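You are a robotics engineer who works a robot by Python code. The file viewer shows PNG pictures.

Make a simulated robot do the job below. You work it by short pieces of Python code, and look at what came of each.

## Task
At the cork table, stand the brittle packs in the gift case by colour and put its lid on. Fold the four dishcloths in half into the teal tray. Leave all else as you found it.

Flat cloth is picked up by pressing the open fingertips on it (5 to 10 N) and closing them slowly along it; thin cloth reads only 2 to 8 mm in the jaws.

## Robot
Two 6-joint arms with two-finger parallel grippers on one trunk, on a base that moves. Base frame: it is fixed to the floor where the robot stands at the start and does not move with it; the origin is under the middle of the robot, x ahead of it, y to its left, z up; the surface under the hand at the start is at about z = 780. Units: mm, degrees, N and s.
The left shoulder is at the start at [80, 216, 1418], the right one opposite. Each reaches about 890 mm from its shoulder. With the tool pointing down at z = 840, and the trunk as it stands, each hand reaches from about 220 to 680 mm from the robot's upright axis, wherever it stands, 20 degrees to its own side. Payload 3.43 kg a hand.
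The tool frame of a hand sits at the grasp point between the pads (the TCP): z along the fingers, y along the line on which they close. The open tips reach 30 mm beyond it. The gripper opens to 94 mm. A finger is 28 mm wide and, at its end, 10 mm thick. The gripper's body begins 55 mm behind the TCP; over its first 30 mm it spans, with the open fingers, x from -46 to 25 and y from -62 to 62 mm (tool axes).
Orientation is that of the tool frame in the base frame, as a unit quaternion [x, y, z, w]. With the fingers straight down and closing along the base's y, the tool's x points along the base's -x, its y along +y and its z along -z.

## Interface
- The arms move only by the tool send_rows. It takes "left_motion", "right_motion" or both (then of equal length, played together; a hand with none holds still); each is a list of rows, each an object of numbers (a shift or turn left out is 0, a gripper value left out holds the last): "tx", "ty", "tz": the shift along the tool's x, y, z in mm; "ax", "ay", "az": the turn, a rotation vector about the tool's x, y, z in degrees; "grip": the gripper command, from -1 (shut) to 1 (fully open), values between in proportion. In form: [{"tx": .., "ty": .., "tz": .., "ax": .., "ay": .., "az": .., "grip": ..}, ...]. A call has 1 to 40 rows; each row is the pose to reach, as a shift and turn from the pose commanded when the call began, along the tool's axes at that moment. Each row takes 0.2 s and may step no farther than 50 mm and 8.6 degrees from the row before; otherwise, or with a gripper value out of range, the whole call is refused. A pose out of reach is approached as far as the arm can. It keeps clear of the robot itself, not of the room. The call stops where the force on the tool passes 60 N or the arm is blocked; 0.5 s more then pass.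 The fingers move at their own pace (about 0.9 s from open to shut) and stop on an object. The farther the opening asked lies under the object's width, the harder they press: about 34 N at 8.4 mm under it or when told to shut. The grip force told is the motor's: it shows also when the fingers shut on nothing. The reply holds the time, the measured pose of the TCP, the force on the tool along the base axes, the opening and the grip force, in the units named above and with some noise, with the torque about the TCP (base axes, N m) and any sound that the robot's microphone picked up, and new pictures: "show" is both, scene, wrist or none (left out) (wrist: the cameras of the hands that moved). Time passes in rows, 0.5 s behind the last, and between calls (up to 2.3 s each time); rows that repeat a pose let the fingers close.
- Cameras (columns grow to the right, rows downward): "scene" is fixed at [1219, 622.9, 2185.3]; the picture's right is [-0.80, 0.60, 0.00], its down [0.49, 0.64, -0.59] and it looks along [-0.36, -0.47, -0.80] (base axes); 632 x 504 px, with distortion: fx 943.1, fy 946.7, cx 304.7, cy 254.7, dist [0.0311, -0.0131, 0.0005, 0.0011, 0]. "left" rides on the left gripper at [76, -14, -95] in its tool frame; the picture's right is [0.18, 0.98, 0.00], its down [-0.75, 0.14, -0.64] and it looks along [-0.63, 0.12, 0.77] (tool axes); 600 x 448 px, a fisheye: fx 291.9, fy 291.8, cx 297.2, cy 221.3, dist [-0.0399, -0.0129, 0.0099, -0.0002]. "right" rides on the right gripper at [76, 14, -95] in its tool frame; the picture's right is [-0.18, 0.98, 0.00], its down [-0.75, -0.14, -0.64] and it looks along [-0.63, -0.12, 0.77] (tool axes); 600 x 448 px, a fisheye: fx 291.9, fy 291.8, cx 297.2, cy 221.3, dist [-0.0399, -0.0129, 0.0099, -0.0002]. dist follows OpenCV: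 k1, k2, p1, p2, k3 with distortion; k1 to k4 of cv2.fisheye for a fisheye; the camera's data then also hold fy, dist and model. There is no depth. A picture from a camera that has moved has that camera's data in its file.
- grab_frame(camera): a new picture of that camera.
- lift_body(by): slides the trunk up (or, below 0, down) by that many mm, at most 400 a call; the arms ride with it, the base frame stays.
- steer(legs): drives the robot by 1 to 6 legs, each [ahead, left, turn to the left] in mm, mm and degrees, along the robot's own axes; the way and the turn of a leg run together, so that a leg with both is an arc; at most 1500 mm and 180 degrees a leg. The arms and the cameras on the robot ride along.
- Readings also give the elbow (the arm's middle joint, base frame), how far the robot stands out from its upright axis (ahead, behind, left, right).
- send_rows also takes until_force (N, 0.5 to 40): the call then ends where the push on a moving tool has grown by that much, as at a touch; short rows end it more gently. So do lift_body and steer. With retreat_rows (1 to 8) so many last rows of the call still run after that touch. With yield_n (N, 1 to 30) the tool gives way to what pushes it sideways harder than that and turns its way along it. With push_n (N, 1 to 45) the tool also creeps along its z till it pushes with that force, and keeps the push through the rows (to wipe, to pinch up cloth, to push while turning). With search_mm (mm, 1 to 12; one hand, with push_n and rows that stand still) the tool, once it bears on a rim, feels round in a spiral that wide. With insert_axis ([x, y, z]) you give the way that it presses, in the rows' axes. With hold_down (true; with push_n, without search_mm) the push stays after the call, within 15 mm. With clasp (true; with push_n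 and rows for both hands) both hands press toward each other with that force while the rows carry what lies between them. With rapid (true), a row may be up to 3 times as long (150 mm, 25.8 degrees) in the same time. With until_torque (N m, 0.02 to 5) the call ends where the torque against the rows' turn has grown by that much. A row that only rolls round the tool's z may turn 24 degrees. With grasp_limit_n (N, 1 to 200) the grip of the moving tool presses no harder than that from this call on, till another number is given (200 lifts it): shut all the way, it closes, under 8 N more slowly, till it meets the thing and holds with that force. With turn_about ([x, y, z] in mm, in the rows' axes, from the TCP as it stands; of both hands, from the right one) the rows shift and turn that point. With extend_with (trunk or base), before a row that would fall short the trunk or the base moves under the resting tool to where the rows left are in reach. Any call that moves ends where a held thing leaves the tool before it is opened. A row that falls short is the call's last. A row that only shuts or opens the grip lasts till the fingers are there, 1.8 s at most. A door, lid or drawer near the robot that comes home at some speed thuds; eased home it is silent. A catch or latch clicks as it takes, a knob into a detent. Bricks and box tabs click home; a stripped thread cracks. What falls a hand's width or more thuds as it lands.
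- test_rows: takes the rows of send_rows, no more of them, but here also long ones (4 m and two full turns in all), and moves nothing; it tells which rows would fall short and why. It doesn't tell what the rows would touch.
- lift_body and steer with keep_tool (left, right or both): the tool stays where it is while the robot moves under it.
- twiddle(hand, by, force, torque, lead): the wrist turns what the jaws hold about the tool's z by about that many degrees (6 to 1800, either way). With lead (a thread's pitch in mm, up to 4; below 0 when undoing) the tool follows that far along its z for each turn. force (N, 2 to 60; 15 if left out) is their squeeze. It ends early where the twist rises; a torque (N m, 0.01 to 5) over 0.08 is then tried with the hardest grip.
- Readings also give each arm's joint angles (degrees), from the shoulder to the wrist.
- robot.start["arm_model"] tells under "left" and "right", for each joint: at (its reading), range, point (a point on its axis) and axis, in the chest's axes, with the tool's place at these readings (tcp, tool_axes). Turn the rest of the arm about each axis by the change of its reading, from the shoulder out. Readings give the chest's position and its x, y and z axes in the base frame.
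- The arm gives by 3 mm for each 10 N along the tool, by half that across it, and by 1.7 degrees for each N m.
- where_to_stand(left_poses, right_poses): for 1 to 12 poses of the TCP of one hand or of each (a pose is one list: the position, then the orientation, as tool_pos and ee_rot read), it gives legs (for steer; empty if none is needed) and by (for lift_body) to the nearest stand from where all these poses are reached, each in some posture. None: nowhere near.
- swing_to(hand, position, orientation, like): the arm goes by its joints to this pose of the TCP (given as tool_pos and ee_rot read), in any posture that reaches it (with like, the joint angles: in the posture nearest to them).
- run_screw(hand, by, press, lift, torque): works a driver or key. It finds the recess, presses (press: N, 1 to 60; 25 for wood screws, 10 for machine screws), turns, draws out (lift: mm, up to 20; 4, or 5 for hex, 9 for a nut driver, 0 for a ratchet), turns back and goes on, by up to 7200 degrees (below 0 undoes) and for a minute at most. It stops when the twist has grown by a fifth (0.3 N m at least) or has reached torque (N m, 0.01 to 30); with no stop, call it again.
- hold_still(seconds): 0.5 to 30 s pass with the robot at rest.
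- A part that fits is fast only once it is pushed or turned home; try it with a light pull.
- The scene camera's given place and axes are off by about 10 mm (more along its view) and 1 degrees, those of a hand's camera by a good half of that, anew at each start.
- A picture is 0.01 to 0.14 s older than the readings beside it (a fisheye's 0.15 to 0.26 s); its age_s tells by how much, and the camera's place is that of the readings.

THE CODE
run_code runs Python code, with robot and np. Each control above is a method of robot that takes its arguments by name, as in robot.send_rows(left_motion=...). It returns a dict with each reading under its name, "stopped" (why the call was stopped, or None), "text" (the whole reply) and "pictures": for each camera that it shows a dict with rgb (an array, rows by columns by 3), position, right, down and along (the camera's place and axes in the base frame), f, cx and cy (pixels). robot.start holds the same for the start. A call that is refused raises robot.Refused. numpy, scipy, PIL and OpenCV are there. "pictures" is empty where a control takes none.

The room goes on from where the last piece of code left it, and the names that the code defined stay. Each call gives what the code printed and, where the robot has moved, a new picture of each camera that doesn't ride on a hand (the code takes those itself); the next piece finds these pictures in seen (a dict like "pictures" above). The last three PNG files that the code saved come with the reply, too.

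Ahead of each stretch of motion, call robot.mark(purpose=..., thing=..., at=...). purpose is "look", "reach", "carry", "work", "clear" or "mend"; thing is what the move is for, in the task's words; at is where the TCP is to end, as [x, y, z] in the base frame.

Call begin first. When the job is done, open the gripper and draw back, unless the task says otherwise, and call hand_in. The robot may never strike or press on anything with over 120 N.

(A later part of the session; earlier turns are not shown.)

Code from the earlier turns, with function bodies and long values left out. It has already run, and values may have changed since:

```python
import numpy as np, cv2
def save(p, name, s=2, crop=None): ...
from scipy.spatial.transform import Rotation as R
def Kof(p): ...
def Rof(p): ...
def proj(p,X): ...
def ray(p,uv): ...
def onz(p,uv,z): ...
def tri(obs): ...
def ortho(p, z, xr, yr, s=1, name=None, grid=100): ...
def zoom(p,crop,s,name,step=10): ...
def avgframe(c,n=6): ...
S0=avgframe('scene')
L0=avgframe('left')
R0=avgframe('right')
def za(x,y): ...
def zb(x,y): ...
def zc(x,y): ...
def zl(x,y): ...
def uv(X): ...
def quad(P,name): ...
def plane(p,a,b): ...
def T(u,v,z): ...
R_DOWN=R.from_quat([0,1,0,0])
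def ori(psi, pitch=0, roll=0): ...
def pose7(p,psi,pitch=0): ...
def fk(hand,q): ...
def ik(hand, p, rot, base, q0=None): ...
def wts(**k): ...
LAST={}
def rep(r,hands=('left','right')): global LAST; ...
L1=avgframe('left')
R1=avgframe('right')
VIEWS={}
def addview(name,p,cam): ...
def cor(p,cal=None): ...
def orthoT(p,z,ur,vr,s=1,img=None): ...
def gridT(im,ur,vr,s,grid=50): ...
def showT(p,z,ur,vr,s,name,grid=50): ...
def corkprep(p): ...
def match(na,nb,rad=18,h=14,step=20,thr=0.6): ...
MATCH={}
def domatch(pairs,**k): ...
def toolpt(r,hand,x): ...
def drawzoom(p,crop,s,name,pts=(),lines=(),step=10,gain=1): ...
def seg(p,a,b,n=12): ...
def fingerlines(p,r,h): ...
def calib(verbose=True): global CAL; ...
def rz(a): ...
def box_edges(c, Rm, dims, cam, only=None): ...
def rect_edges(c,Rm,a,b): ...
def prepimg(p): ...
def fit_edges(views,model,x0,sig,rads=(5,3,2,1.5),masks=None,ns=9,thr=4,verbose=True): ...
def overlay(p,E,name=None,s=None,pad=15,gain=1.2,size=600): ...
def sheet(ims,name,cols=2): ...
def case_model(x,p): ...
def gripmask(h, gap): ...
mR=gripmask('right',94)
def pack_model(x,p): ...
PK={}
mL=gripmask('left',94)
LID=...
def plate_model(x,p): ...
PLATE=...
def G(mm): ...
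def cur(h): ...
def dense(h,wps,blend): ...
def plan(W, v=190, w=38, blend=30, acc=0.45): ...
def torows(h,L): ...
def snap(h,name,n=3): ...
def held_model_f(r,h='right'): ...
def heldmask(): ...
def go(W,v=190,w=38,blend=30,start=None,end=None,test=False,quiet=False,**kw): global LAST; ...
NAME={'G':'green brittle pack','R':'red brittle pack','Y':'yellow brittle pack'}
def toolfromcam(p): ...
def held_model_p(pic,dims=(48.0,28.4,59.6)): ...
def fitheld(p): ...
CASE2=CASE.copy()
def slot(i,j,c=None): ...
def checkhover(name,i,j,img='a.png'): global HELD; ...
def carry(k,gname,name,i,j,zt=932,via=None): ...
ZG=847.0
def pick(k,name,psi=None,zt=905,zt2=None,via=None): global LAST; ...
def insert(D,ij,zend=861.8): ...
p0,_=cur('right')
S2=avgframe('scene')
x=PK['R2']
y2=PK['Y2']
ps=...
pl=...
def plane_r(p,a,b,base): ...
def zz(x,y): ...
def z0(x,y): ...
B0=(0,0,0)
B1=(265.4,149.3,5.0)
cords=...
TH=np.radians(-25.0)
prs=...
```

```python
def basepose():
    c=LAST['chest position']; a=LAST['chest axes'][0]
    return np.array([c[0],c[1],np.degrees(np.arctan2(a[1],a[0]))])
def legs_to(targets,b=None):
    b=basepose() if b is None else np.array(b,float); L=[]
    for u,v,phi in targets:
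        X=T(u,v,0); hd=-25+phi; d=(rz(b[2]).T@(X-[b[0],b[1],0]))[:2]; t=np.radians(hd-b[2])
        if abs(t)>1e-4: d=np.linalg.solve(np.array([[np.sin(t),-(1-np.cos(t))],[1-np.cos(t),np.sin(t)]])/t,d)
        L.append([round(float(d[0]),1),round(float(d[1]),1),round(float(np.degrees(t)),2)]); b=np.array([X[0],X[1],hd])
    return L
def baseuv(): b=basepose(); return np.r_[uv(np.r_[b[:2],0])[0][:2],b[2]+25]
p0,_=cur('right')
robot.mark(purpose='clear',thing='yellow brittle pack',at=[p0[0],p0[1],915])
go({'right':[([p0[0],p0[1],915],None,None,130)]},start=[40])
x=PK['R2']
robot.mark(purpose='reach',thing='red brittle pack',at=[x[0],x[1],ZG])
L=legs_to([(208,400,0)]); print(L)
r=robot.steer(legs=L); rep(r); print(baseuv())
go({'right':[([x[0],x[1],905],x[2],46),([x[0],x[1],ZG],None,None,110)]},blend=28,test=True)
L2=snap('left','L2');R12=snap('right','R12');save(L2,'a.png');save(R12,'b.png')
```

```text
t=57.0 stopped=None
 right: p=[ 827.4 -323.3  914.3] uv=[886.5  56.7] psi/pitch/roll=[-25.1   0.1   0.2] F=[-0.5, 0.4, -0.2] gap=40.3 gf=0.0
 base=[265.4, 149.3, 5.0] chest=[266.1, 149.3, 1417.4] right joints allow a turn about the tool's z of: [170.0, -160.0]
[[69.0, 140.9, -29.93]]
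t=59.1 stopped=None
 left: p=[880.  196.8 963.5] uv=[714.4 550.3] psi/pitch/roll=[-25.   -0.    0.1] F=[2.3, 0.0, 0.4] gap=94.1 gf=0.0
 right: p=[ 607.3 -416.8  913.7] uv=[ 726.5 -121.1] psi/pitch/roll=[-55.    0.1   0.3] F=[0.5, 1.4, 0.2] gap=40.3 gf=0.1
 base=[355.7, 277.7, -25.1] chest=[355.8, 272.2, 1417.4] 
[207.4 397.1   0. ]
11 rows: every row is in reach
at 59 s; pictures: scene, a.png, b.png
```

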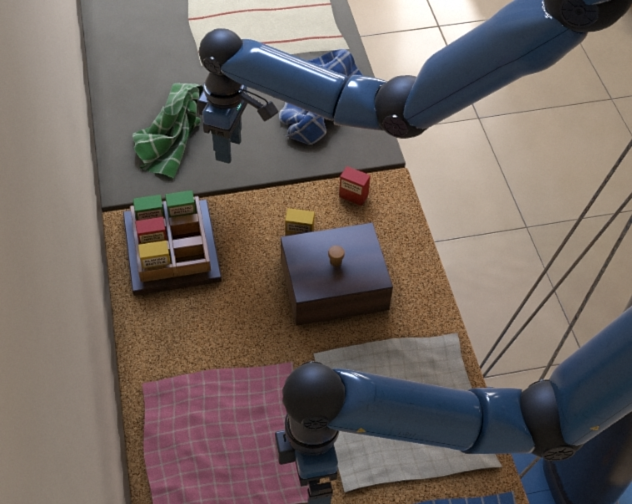

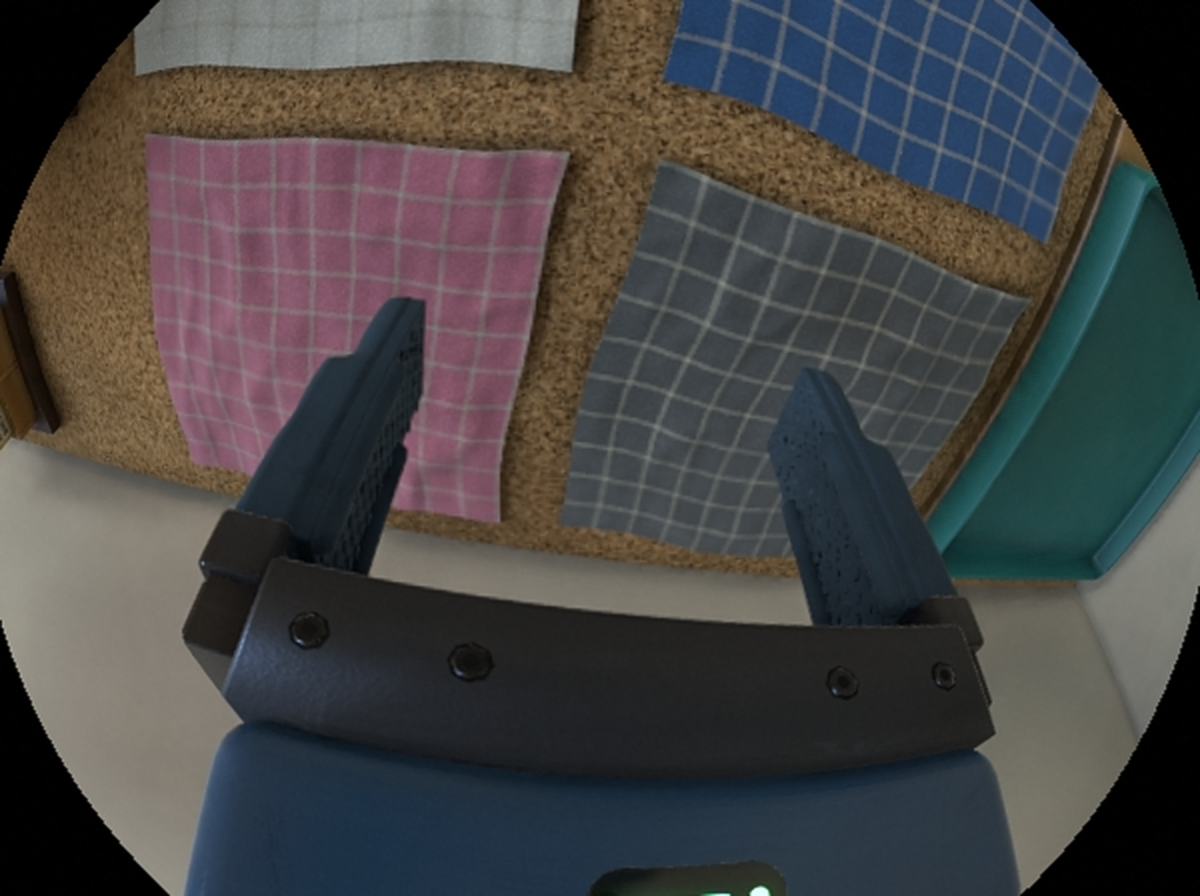

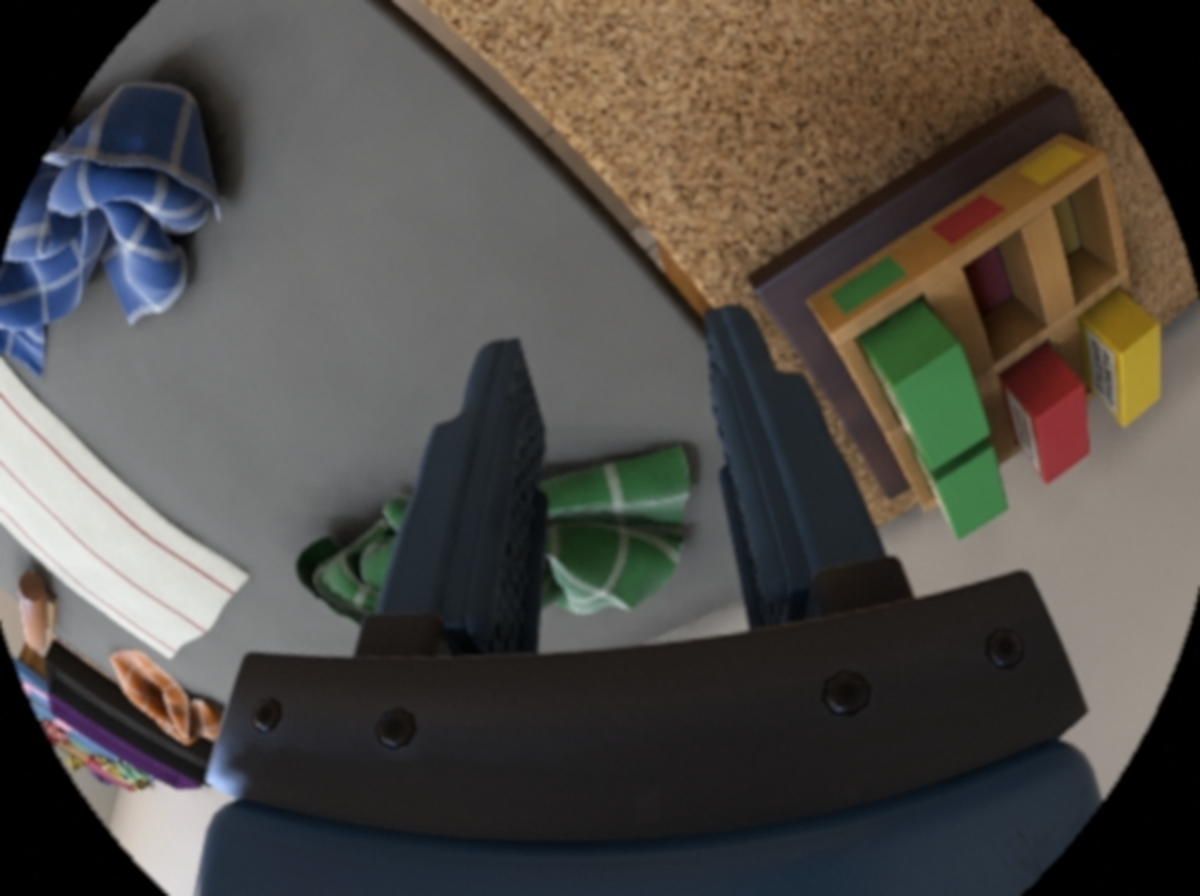

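```python
rep(robot.hold_still(seconds=0.5),('right',))
L2=snap('left','L2');R12=snap('right','R12')
x=PK['R2']
r=go({'right':[([x[0],x[1],905],x[2],46),([x[0],x[1],ZG],None,None,110)]},blend=28,end=[None,0],grasp_limit_n=7)
p=snap('right','R13'); save(p,'a.png',1.5)
```

```text
t=59.6 stopped=None
 right: p=[ 608.7 -415.7  914.1] uv=[ 727.4 -119.5] psi/pitch/roll=[-55.    0.1   0.3] F=[-0.3, 0.2, -0.4] gap=40.3 gf=0.1
 base=[356.2, 278.2, -25.0] chest=[357.4, 273.6, 1417.4] 
t=63.7 stopped=None
 right: p=[ 430.9 -260.1  847.4] uv=[500.5 -53.6] psi/pitch/roll=[-64.1   0.1   0.1] F=[-0.3, 1.7, 2.1] gap=29.4 gf=5.8
 base=[356.1, 278.2, -25.1] chest=[357.3, 274.1, 1417.4] right joints allow a turn about the tool's z of: [180.0, -160.0]
at 64 s; pictures: scene, a.png
```

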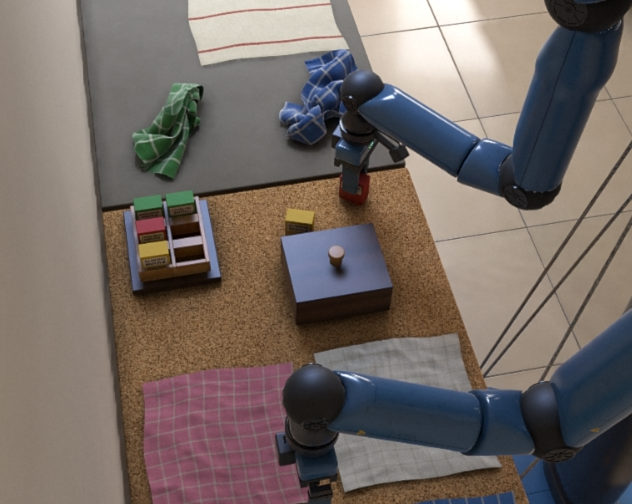

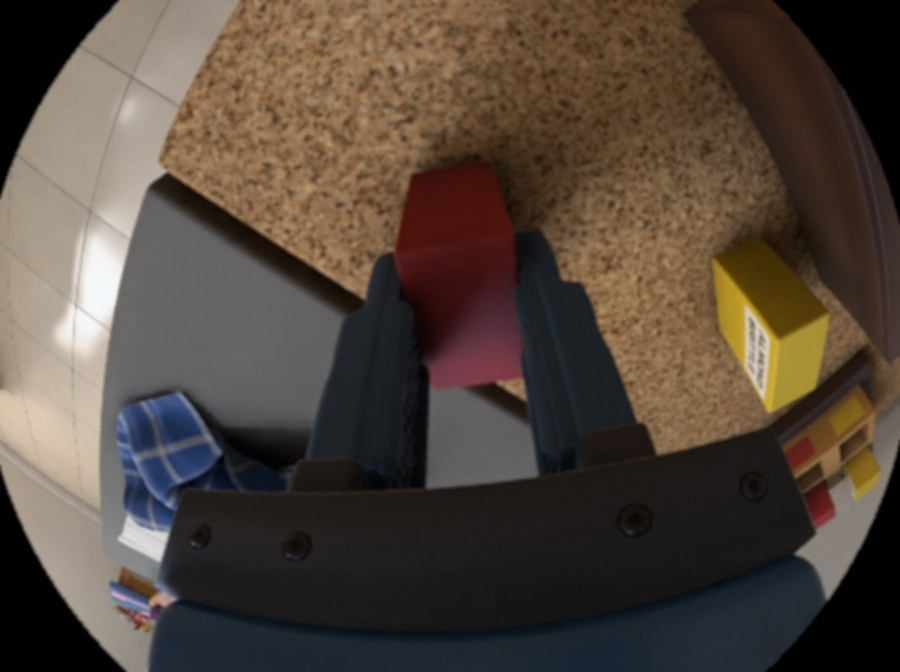

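```python
p0,_=cur('right'); s_=slot(-1,0)
go({'right':[([p0[0],p0[1],932],None,None,150),([s_[0],s_[1],932],-25,None),([s_[0],s_[1],861],None,None,80)]},blend=[25,12],test=True)
D=carry('R2','R13','R14',-1,0)
```

```text
18 rows: every row is in reach
[ 1.17  1.15 36.99  0.22 -0.33  0.14] n 55 med 0.2 sd [0.1  0.08 0.15 0.14 0.14 0.17]
t=67.5 stopped=None
 right: p=[ 751.9 -348.4  899. ] uv=[828.7   2. ] psi/pitch/roll=[-25.4  -0.2  -0.1] F=[-0.5, 1.3, -0.1] gap=29.4 gf=5.9
 base=[356.1, 278.2, -25.0] chest=[357.5, 273.7, 1417.4] right joints allow a turn about the tool's z of: [190.0, -150.0]
[ 1.41  0.75 36.97  0.22 -0.5  -0.05] n 64 med 0.18 sd [0.09 0.08 0.15 0.15 0.09 0.17]
[ 778.61 -357.99  -24.94  824.02   52.7    32.88   59.21   52.2   126.1   152.33] n 53 med 0.13 sd [0.18 0.11 0.1  0.42 0.05 0.05 0.05 0.05 0.05 0.05]
case shift [ 0.  -0.1  0.1 -0.2] slot-bottom (case axes) [0.5 1.7] bottom z 831.9 pack ypr [-25.4  -0.3  -0.2]
at 67 s; pictures: scene, a.png
```

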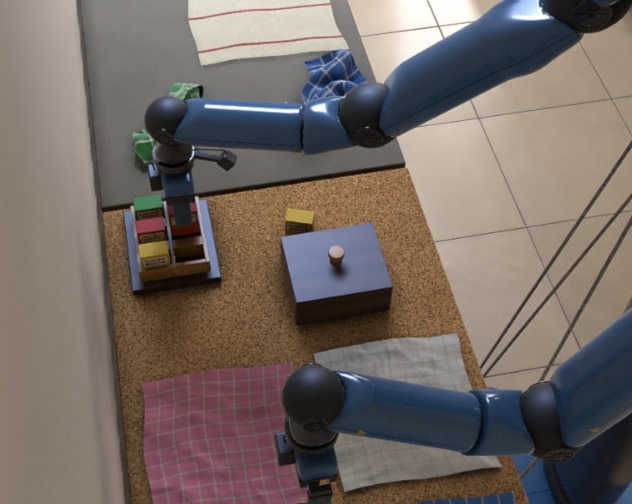

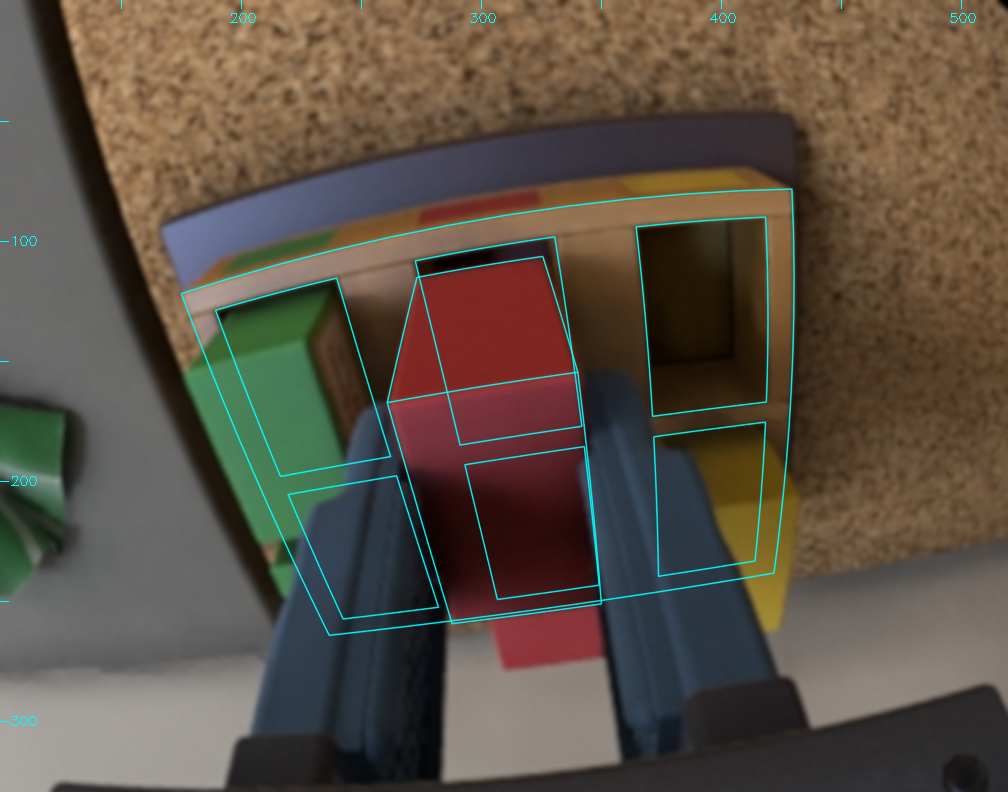

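```python
def pick(k,name,psi=None,zt=905,zt2=None,via=None,gap=46):
    global LAST
    x=PK[k]; p0,r0=cur('right'); psi=x[2] if psi is None else psi
    robot.mark(purpose='clear',thing='brittle pack in the gift case',at=[p0[0],p0[1],zt])
    LAST=robot.send_rows(right_motion=[{'grip':G(40)}]); p0,r0=cur('right'); print('released at',p0,LAST['right_finger_gap'])
    robot.mark(purpose='reach',thing=NAME[k[0]],at=[x[0],x[1],ZG])
    r=go({'right':[([p0[0],p0[1],zt+8],None,None,130)]+(via or [])+[([x[0],x[1],zt2 or zt],psi,gap),([x[0],x[1],ZG],None,None,100)]},blend=[22]+[50]*len(via or [])+[22],end=[None,0],grasp_limit_n=7)
    p=snap('right',name); save(p,'a.png',1.5); return p
ok=insert(D,(-1,0),862.3)
if ok: pick('Y2','R15',gap=43,zt2=910)
```

```text
t=69.7 stopped=None
 right: p=[ 753.1 -347.1  863.5] uv=[829.2   3.7] psi/pitch/roll=[-25.    0.2   0. ] F=[-0.9, 1.0, 3.9] gap=29.4 gf=5.9
 base=[356.1, 278.2, -25.1] chest=[357.1, 274.2, 1417.5] right joints allow a turn about the tool's z of: [190.0, -150.0]
released at [ 752.7 -346.7  861.6] 40.3
t=75.3 stopped=None
 right: p=[ 570.9 -244.3  848.1] uv=[620.7  19.9] psi/pitch/roll=[-45.   -0.1  -0. ] F=[1.0, 0.2, 1.5] gap=29.6 gf=4.2
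 base=[356.1, 278.2, -25.0] chest=[357.4, 274.1, 1417.4] right joints allow a turn about the tool's z of: [170.0, -160.0]
at 75 s; pictures: scene, a.png
```

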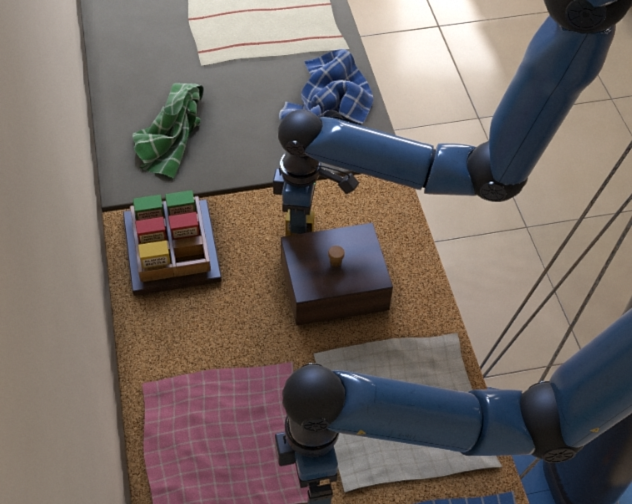

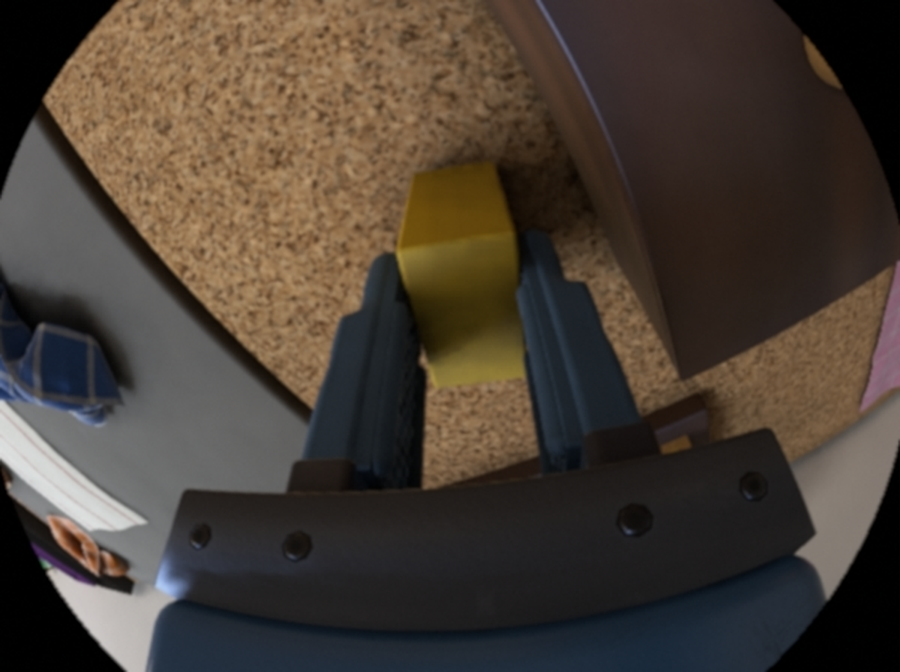

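```python
D=carry('Y2','R15','R16',-1,1)
```

```text
[ 0.81  1.99 37.93 -0.02 -0.84  0.06] n 63 med 0.27 sd [0.1  0.08 0.17 0.15 0.1  0.18]
t=78.4 stopped=None
 right: p=[ 773.8 -301.1  899.4] uv=[828.6  54.1] psi/pitch/roll=[-25.1  -0.    0. ] F=[0.2, 0.2, 0.7] gap=29.4 gf=7.6
 base=[356.1, 278.2, -25.0] chest=[357.8, 273.7, 1417.4] right joints allow a turn about the tool's z of: [180.0, -150.0]
[ 1.34  0.93 37.38  0.15 -0.76  0.04] n 63 med 0.1 sd [0.09 0.08 0.15 0.14 0.09 0.17]
[ 779.12 -358.34  -24.9   824.09   52.7    32.88   59.22   52.19  126.1   152.33] n 20 med 0.14 sd [0.3  0.21 0.13 0.97 0.05 0.05 0.05 0.05 0.05 0.05]
case shift [ 0.5 -0.4  0.1 -0.2] slot-bottom (case axes) [0.7 1.6] bottom z 831.9 pack ypr [-25.2  -0.7  -0.2]
at 78 s; pictures: scene, a.png
```

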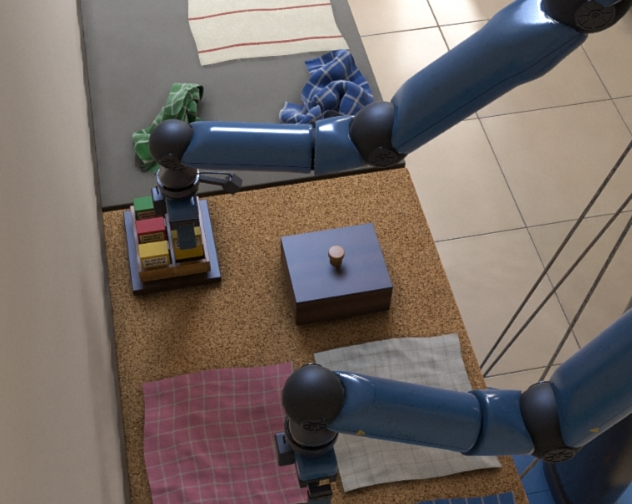

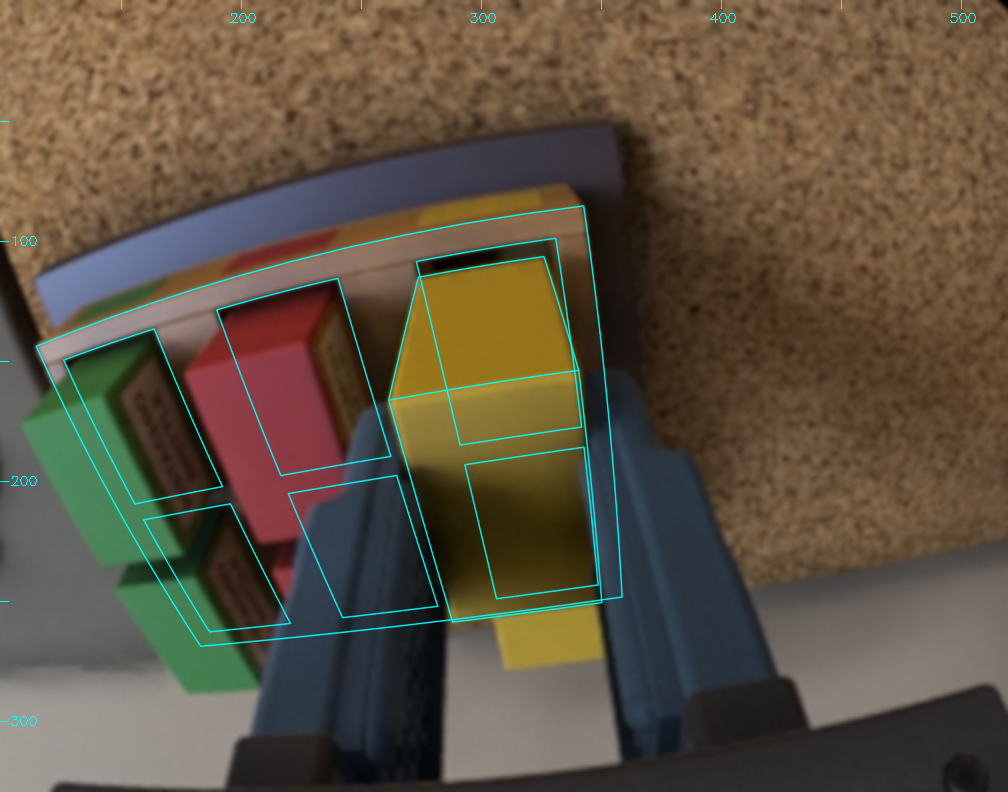

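```python
ok=insert(D,(-1,1),863.3)
if ok:
    p0,_=cur('right')
    robot.mark(purpose='clear',thing='yellow brittle pack',at=[p0[0],p0[1],925])
    LAST=robot.send_rows(right_motion=[{'grip':G(40)}]); p0,_=cur('right')
    robot.mark(purpose='reach',thing='lid of the gift case',at=[586,-118.8,884])
    go({'right':[([p0[0],p0[1],925],None,None,130),([586,-118.8,925],-25,44)]},blend=[25],end=[None])
    p=snap('right','R17'); q=cor(p)
    l2=fit_edges([p],pack_model,LID,np.array([3,3,1,.1,.1,.3]),masks=[gripmask('right',44)],rads=(4,3,2,1.5),thr=2); print(l2-LID)
    circ=lambda c,r_:proj(q,[[c[0]+r_*np.cos(a),c[1]+r_*np.sin(a),c[2]] for a in np.linspace(0,2*np.pi,40)])
    drawzoom(p,(0,0,600,448),2,'a.png',lines=[seg(q,a,b) for a,b,v in pack_model(l2,q) if v]+[circ([l2[0],l2[1],877],12)],step=50,gain=1.5)
```

```text
t=80.7 stopped=None
 right: p=[ 774.9 -300.1  864.1] uv=[829.1  55.5] psi/pitch/roll=[-25.2  -0.    0. ] F=[-0.4, 0.3, 1.9] gap=29.4 gf=6.7
 base=[356.1, 278.2, -25.1] chest=[357.4, 273.9, 1417.4] right joints allow a turn about the tool's z of: [180.0, -160.0]
t=84.3 stopped=None
 right: p=[ 585.5 -118.2  924.9] uv=[580.6 140.3] psi/pitch/roll=[-25.1   0.1  -0.1] F=[-0.1, -0.2, 0.8] gap=44.3 gf=0.0
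 base=[356.1, 278.2, -25.0] chest=[357.5, 273.7, 1417.4] right joints allow a turn about the tool's z of: [180.0, -160.0]
[ 585.61 -115.43  -24.72  167.12  141.45   70.65] n 22 med 0.25 sd [0.14 0.14 0.2  0.1  0.1  0.17]
[-0.6  3.4  0.  -0.   0.  -0.2]
at 84 s; pictures: scene, a.png
```

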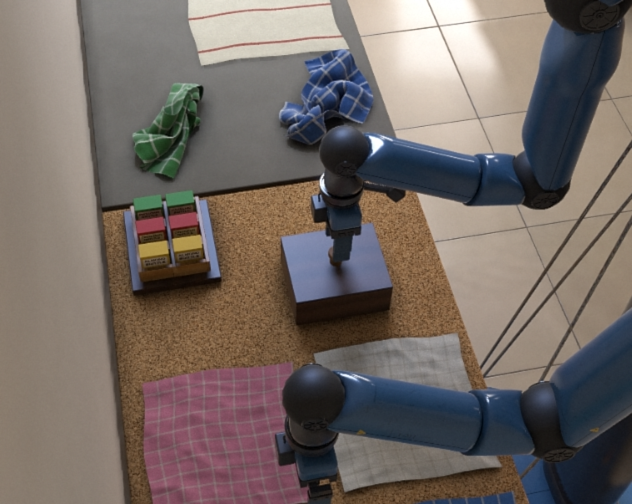

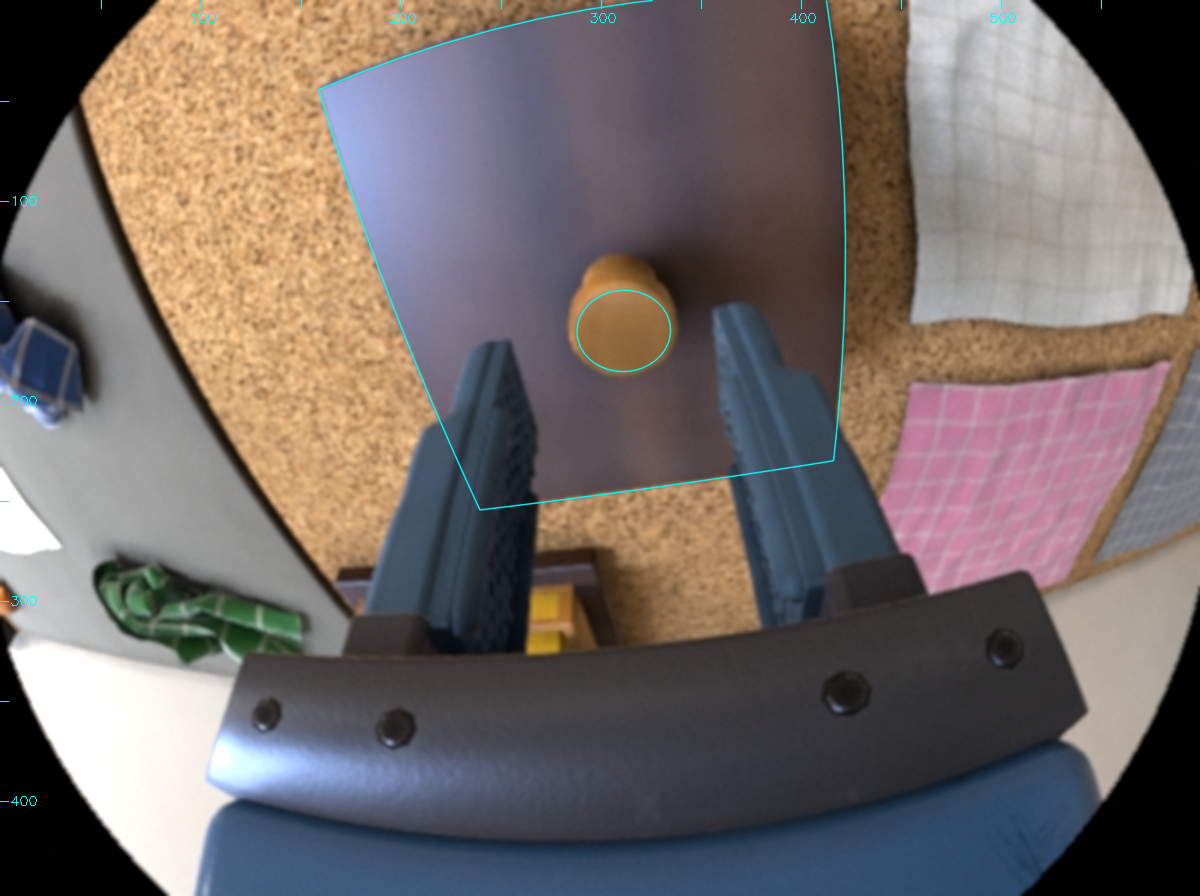

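```python
rep(robot.hold_still(seconds=0.5),('right',))
p=snap('right','R17'); q=cor(p)
LID=fit_edges([S0,R0,L0],pack_model,LID,np.array([5,5,5,4,4,6.]),masks=[None,mR,mL],rads=(2,1.5),thr=2)
l2=fit_edges([p],pack_model,LID,np.array([3,3,1,.1,.1,.3]),masks=[gripmask('right',44)],rads=(4,3,2,1.5),thr=2,ns=25); print(l2-LID)
S3=avgframe('scene'); addview('S3',S3,'scene')
CASE3=fit_edges([S0,R1,VIEWS['R7'],VIEWS['R4']],case_model,CASE2,np.array([10,10,3,10,3,3,3,3,5,5.]),masks=[None,mR]+[cv2.dilate(gripmask('right',29).astype(np.uint8),np.ones((9,61),np.uint8))>0]*2,rads=(2,1.5,1.2))
drawzoom(p,(220,80,420,280),5,'a.png',lines=[circ([l2[0],l2[1],877],12.5),circ([l2[0],l2[1],869],13.5)],step=20,gain=1.5);
```

```text
t=84.8 stopped=None
 right: p=[ 585.7 -118.5  924.9] uv=[580.9 140.1] psi/pitch/roll=[-25.2   0.1  -0.1] F=[-0.1, -0.4, 0.9] gap=44.3 gf=0.0
 base=[356.1, 278.2, -25.1] chest=[357.4, 273.8, 1417.4] 
[ 587.   -117.99  -24.81  167.55  141.35   71.21] n 177 med 0.23 sd [0.1  0.13 0.08 0.19 0.24 0.14]
[ 587.42 -117.83  -24.58  167.46  141.48   71.44] n 70 med 0.31 sd [0.08 0.09 0.1  0.09 0.09 0.12]
[ 0.4  0.2  0.2 -0.1  0.1  0.2]
[ 778.   -358.21  -25.03  825.26   52.55   32.63   58.58   51.68  125.01  150.92] n 724 med 0.35 sd [0.04 0.03 0.03 0.07 0.06 0.06 0.06 0.04 0.19 0.16]
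at 85 s; pictures: scene, a.png
```

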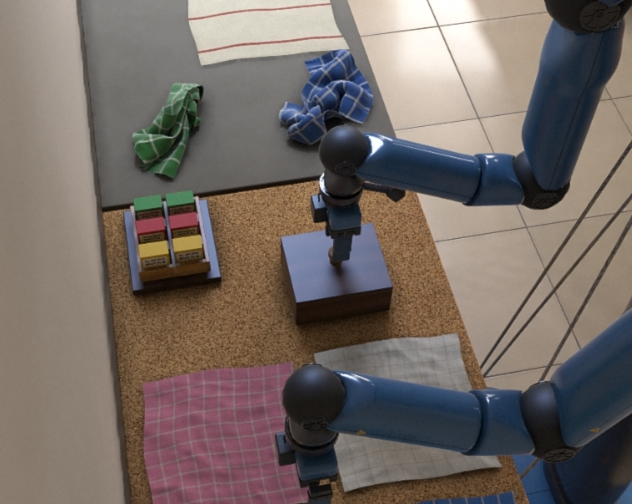

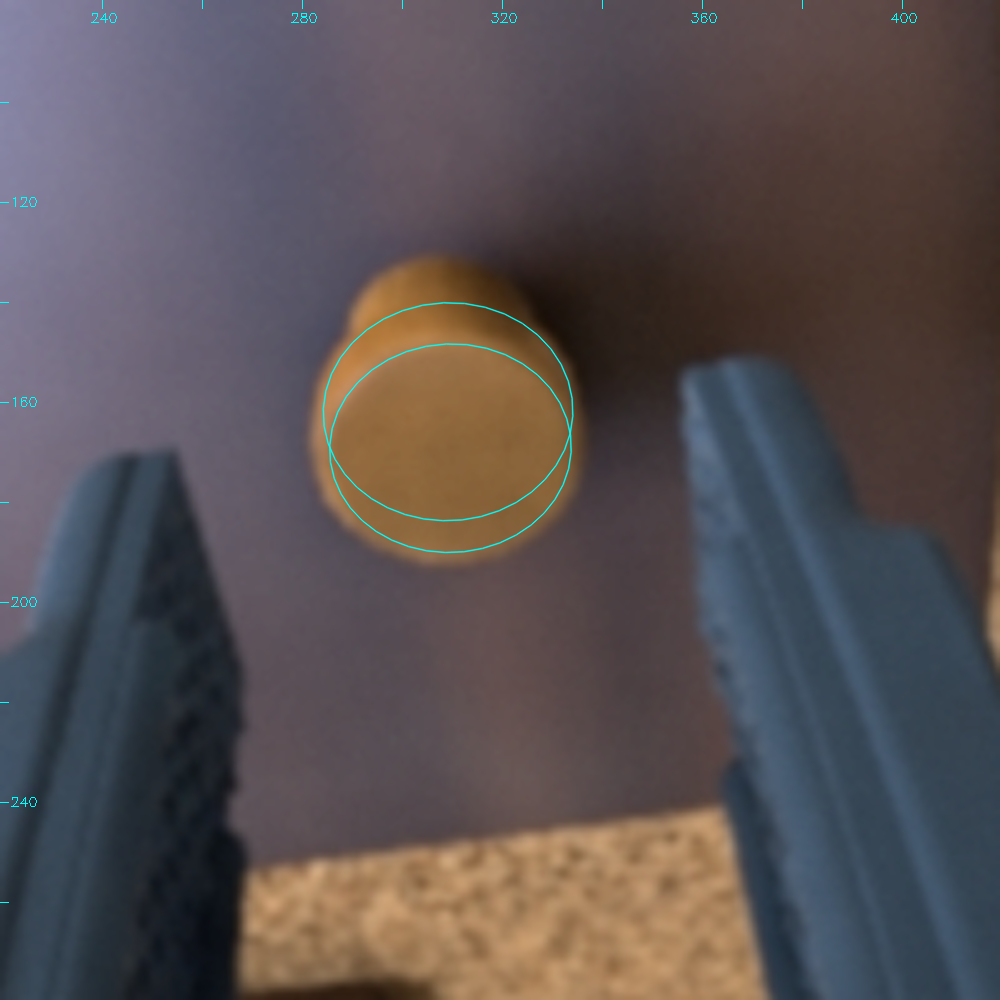

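```python
c=np.array([l2[0],l2[1],885])-ori(-25).apply([0,.8,0])
go({'right':[(c,-25,None,100)]},end=[None,0],grasp_limit_n=30)
p=snap('right','R18')
def lid_held_model(pic):
    p0,Rt=toolfromcam(pic)
    def m(x,p):
        Rl=Rt*R.from_rotvec(np.radians(x[3:6]))
        return box_edges(p0+Rt.apply(x[:3])+Rl.apply([0,0,35.6+25]),Rl.as_matrix(),[167.4,141.4,71.2],p['position'])
    return m
LH=fit_edges([p],lid_held_model(p),[0,.8,10.4,0,0,0],np.array([3,2,1,.3,.3,2]),masks=[gripmask('right',28)],rads=(4,3,2,1.5),thr=2,ns=25)
q=cor(p);drawzoom(p,(0,0,600,448),1.6,'a.png',lines=[seg(q,a,b) for a,b,v in lid_held_model(p)(LH,q) if v],step=50,gain=1.3)
p0,_=cur('right'); tg=np.array([778.4,-358.1,0])
WL={'right':[([p0[0],p0[1],915],None,None,110),(T(700,85,962),64.6,None),([tg[0],tg[1],975],None,None,150)]}
go(WL,blend=[15,50],w=34,test=True);
go({'right':WL['right']+[([tg[0],tg[1],896],None,None,100)]},blend=[15,50,0],w=34,test=True);
```

```text
t=87.2 stopped=None
 right: p=[ 587.7 -118.7  884.8] uv=[582.8 140.8] psi/pitch/roll=[-24.7  -0.1  -0.1] F=[0.9, 0.8, 0.6] gap=26.9 gf=28.2
 base=[356.1, 278.2, -25.0] chest=[357.5, 273.6, 1417.4] right joints allow a turn about the tool's z of: [180.0, -160.0]
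[-0.57  0.95  9.53 -0.02  0.13  0.33] n 67 med 0.21 sd [0.1  0.31 0.09 0.27 0.09 0.08]
23 rows: every row is in reach
27 rows: every row is in reach
at 87 s; pictures: scene, a.png
```

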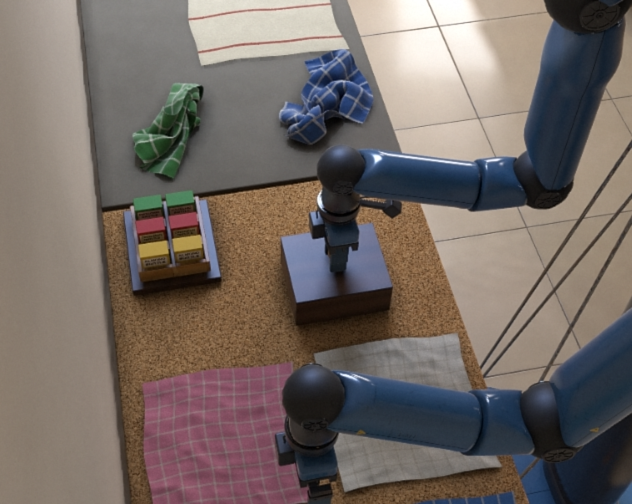

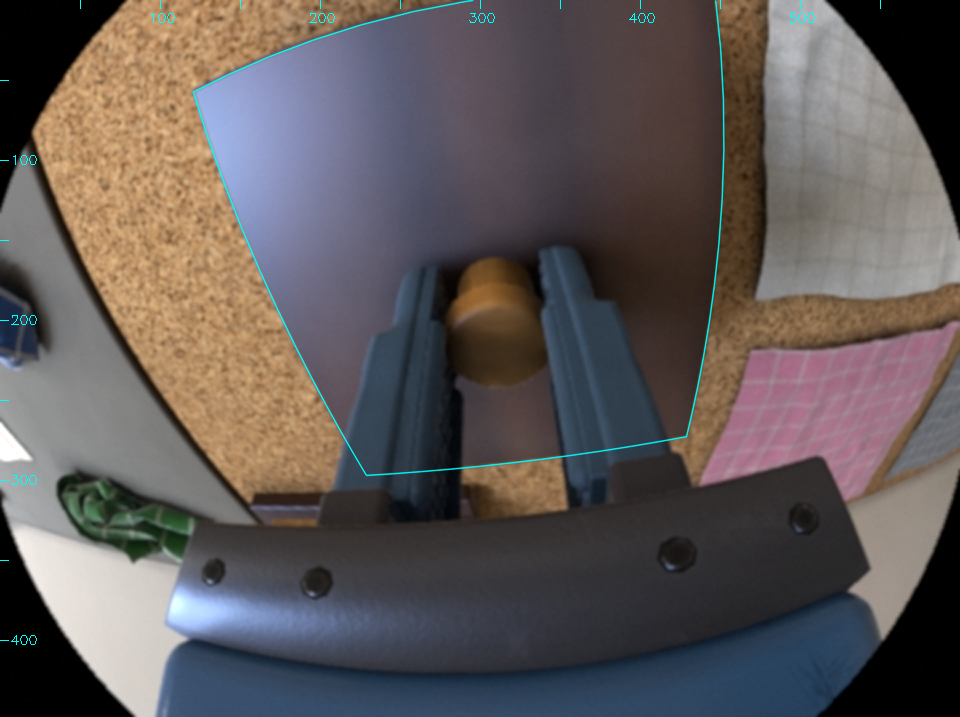

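```python
PSI=65.3; tg=np.array([778.4,-358.1,0])-ori(PSI).apply([LH[0],LH[1],0]); tg[2]=0
robot.mark(purpose='carry',thing='lid of the gift case',at=[tg[0],tg[1],898])
go({'right':[([p0[0],p0[1],915],None,None,110),(T(700,85,964),PSI,None),([tg[0],tg[1],980],None,None,140),([tg[0],tg[1],940],None,None,60)]},blend=[15,50,12],w=34)
rep(robot.hold_still(seconds=0.5),('right',))
p=snap('right','R19'); S4=avgframe('scene'); addview('S4',S4,'scene')
LH2=fit_edges([p],lid_held_model(p),LH,np.array([3,2,1,1,2,2]),masks=[gripmask('right',28)],rads=(4,3,2,1.5),thr=2,ns=25)
q=cor(p);drawzoom(p,(0,0,600,448),1.6,'a.png',lines=[seg(q,a,b) for a,b,v in lid_held_model(p)(LH2,q) if v],step=50,gain=1.3)
E=lid_held_model(p)(LH2,cor(S4))+[e for e in pack_model(PLATE,cor(S4))]
overlay(S4,E,'b.png',size=900,gain=1.6);
```

```text
t=92.9 stopped=None
 right: p=[ 778.  -359.7  939.7] uv=[857.1   2.8] psi/pitch/roll=[65.3  0.2  0. ] F=[1.0, 0.0, -0.9] gap=26.9 gf=28.0
 base=[356.1, 278.2, -25.1] chest=[357.9, 273.3, 1417.4] right joints allow a turn about the tool's z of: [280.0, -60.0]
t=93.4 stopped=None
 right: p=[ 778.  -359.6  940. ] uv=[857.1   2.9] psi/pitch/roll=[65.3  0.2  0. ] F=[1.0, 0.2, -1.0] gap=26.9 gf=28.2
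 base=[356.1, 278.2, -25.1] chest=[357.8, 273.3, 1417.4] 
[ 0.23  0.89  9.5   0.04 -0.04  0.34] n 65 med 0.1 sd [0.11 0.58 0.1  0.49 0.09 0.08]
at 93 s; pictures: scene, a.png, b.png
```

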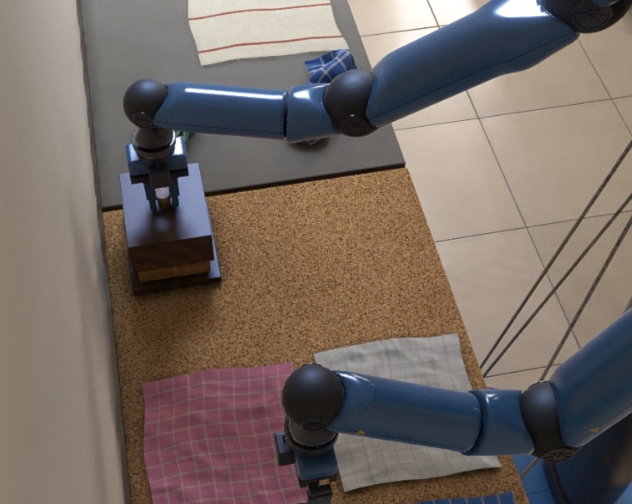

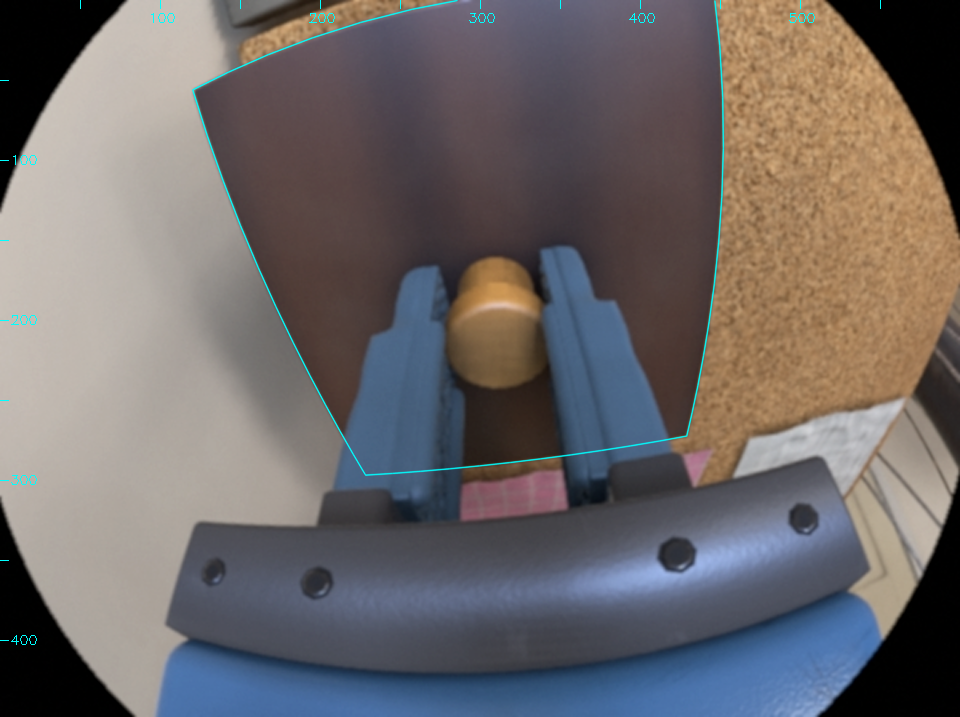

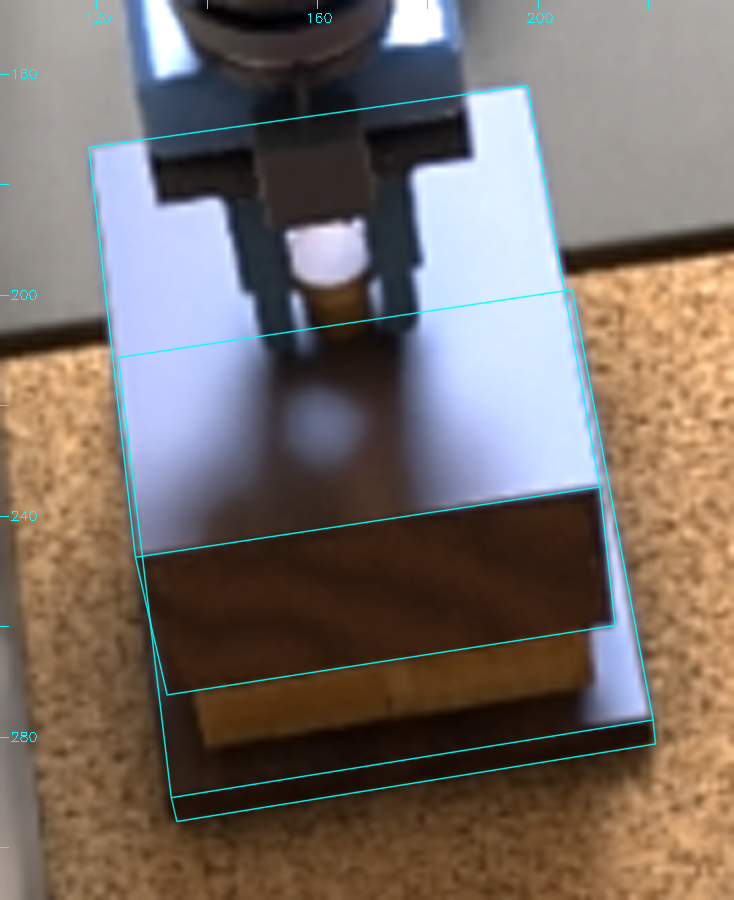

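```python
p0,Rt=toolfromcam(p); Rl=Rt*R.from_rotvec(np.radians(LH2[3:])); bot=p0+Rt.apply(LH2[:3])+Rl.apply([0,0,96.2]); mid=p0+Rt.apply(LH2[:3])+Rl.apply([0,0,60.6])
print('hand: bottom',bot,(Rl*R_DOWN.inv()).as_euler('ZYX',degrees=True))
def lid_w(x,p): return box_edges(np.array([x[0],x[1],x[3]]),rz(x[2]),[167.4,141.4,71.2],p['position'])
ls=fit_edges([S4],lid_w,[mid[0],mid[1],65,mid[2]],np.array([3,3,2,.3]),rads=(2,1.5,1.2),thr=3,ns=25)
cs=fit_edges([S0],case_model,CASE2,np.array([10,10,3,.2,3,3,3,3,5,5.]),rads=(2,1.5,1.2))
print('scene: case-lid',(rz(-25).T@np.r_[cs[:2]-ls[:2],0])[:2],cs[2]+90-ls[2])
domatch([('R7','R19'),('R16','R19'),('R14','R19')],thr=.6,rad=5,step=14)
print('hand: case-lid',(rz(-25).T@np.r_[CASE2[:2]-bot[:2],0])[:2])
```

```text
hand: bottom [ 778.3 -359.2  834.2] [64.9 -0.2  0. ]
[ 777.75 -359.37   64.64  869.74] n 146 med 0.34 sd [0.17 0.27 0.12 0.3 ]
[ 778.42 -358.09  -25.03  824.25   52.66   32.78   58.95   52.03  124.55  151.92] n 252 med 0.06 sd [0.11 0.18 0.09 0.2  0.17 0.22 0.17 0.14 0.44 0.54]
scene: case-lid [0.1 1.4] 0.33117422402909824
R7 R19 0
R16 R19 0
R14 R19 0
hand: case-lid [-0.3  1.3]
at 93 s; pictures: none, as the robot has not moved
```

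```python
p0,_=cur('right'); d=T(-.1,1.35,0)
r=go({'right':[(p0+d+[0,0,-4],65.5,None,25),([p0[0]+d[0],p0[1]+d[1],893],65.5,None,25)]},blend=1,until_force=9)
S5=avgframe('scene'); addview('S5',S5,'scene'); zoom(S5,(105,160,245,310),6,'a.png')
```

```text
t=96.4 stopped=stopped in row 12 (right hand): the force on the tool changed by as much as was asked; the commanded pose now lies on the row's line, as far along as the tool got
 right: p=[ 779.3 -358.9  900.7] uv=[858.    4.1] psi/pitch/roll=[65.3  0.2 -0.1] F=[-0.3, -0.2, 1.9] gap=26.9 gf=28.2
 base=[356.2, 278.1, -25.0] chest=[357.4, 273.9, 1417.4] right joints allow a turn about the tool's z of: [280.0, -60.0] | stopped in row 12 (right hand): the force on the tool changed by as much as was asked; the commanded pose now lies on the row's line, as far along as the tool got
at 96 s; pictures: scene, a.png
```

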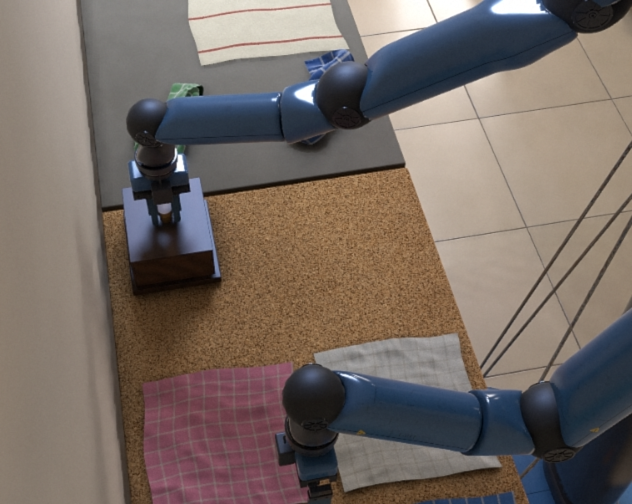

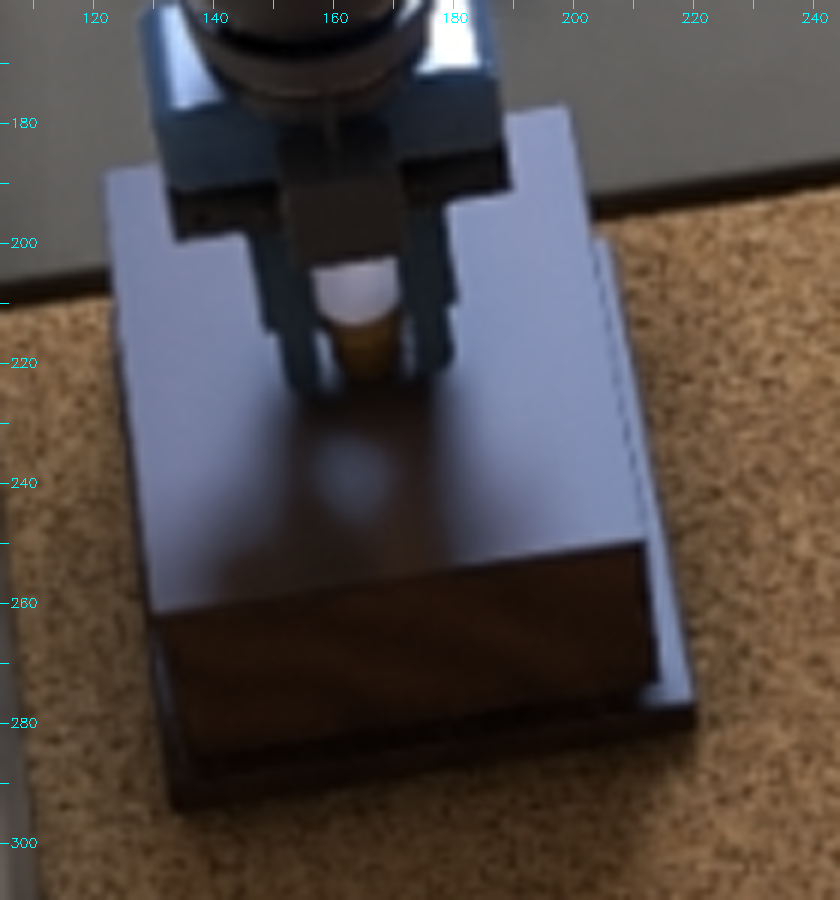

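```python
def plate_top(x,p): return rect_edges(np.array([x[0],x[1],x[5]]),rz(x[2]),x[3],x[4])
vs=[VIEWS[n] for n in('R1','R7','R16','R8','R12','R14','S0')]
ims=[]
for zt in (795.0,):
    x=np.array([778.4,-358.1,-25,154,180,zt])
    ims=[overlay(p,plate_top(x,p),size=420,gain=1.8) for p in vs[:6]]
sheet(ims,'a.png',3)
def plate2(x,p):
    E=plate_top(x,p); return [(a,b,i==1) for i,(a,b,v) in enumerate(E)]
xx=fit_edges([VIEWS[n] for n in('R7','R16','R14','R1','S0','R0','R12')],plate2,[778.4,-358.1,-25,154,180,794.5],np.array([.01,.01,.1,5,.01,5]),rads=(2,1.5),thr=2,ns=15)
```

```text
[ 778.4  -358.1   -24.99  154.51  180.    790.84] n 85 med 0.28 sd [0.01 0.01 0.06 0.17 0.01 0.24]
at 96 s; pictures: a.png
```

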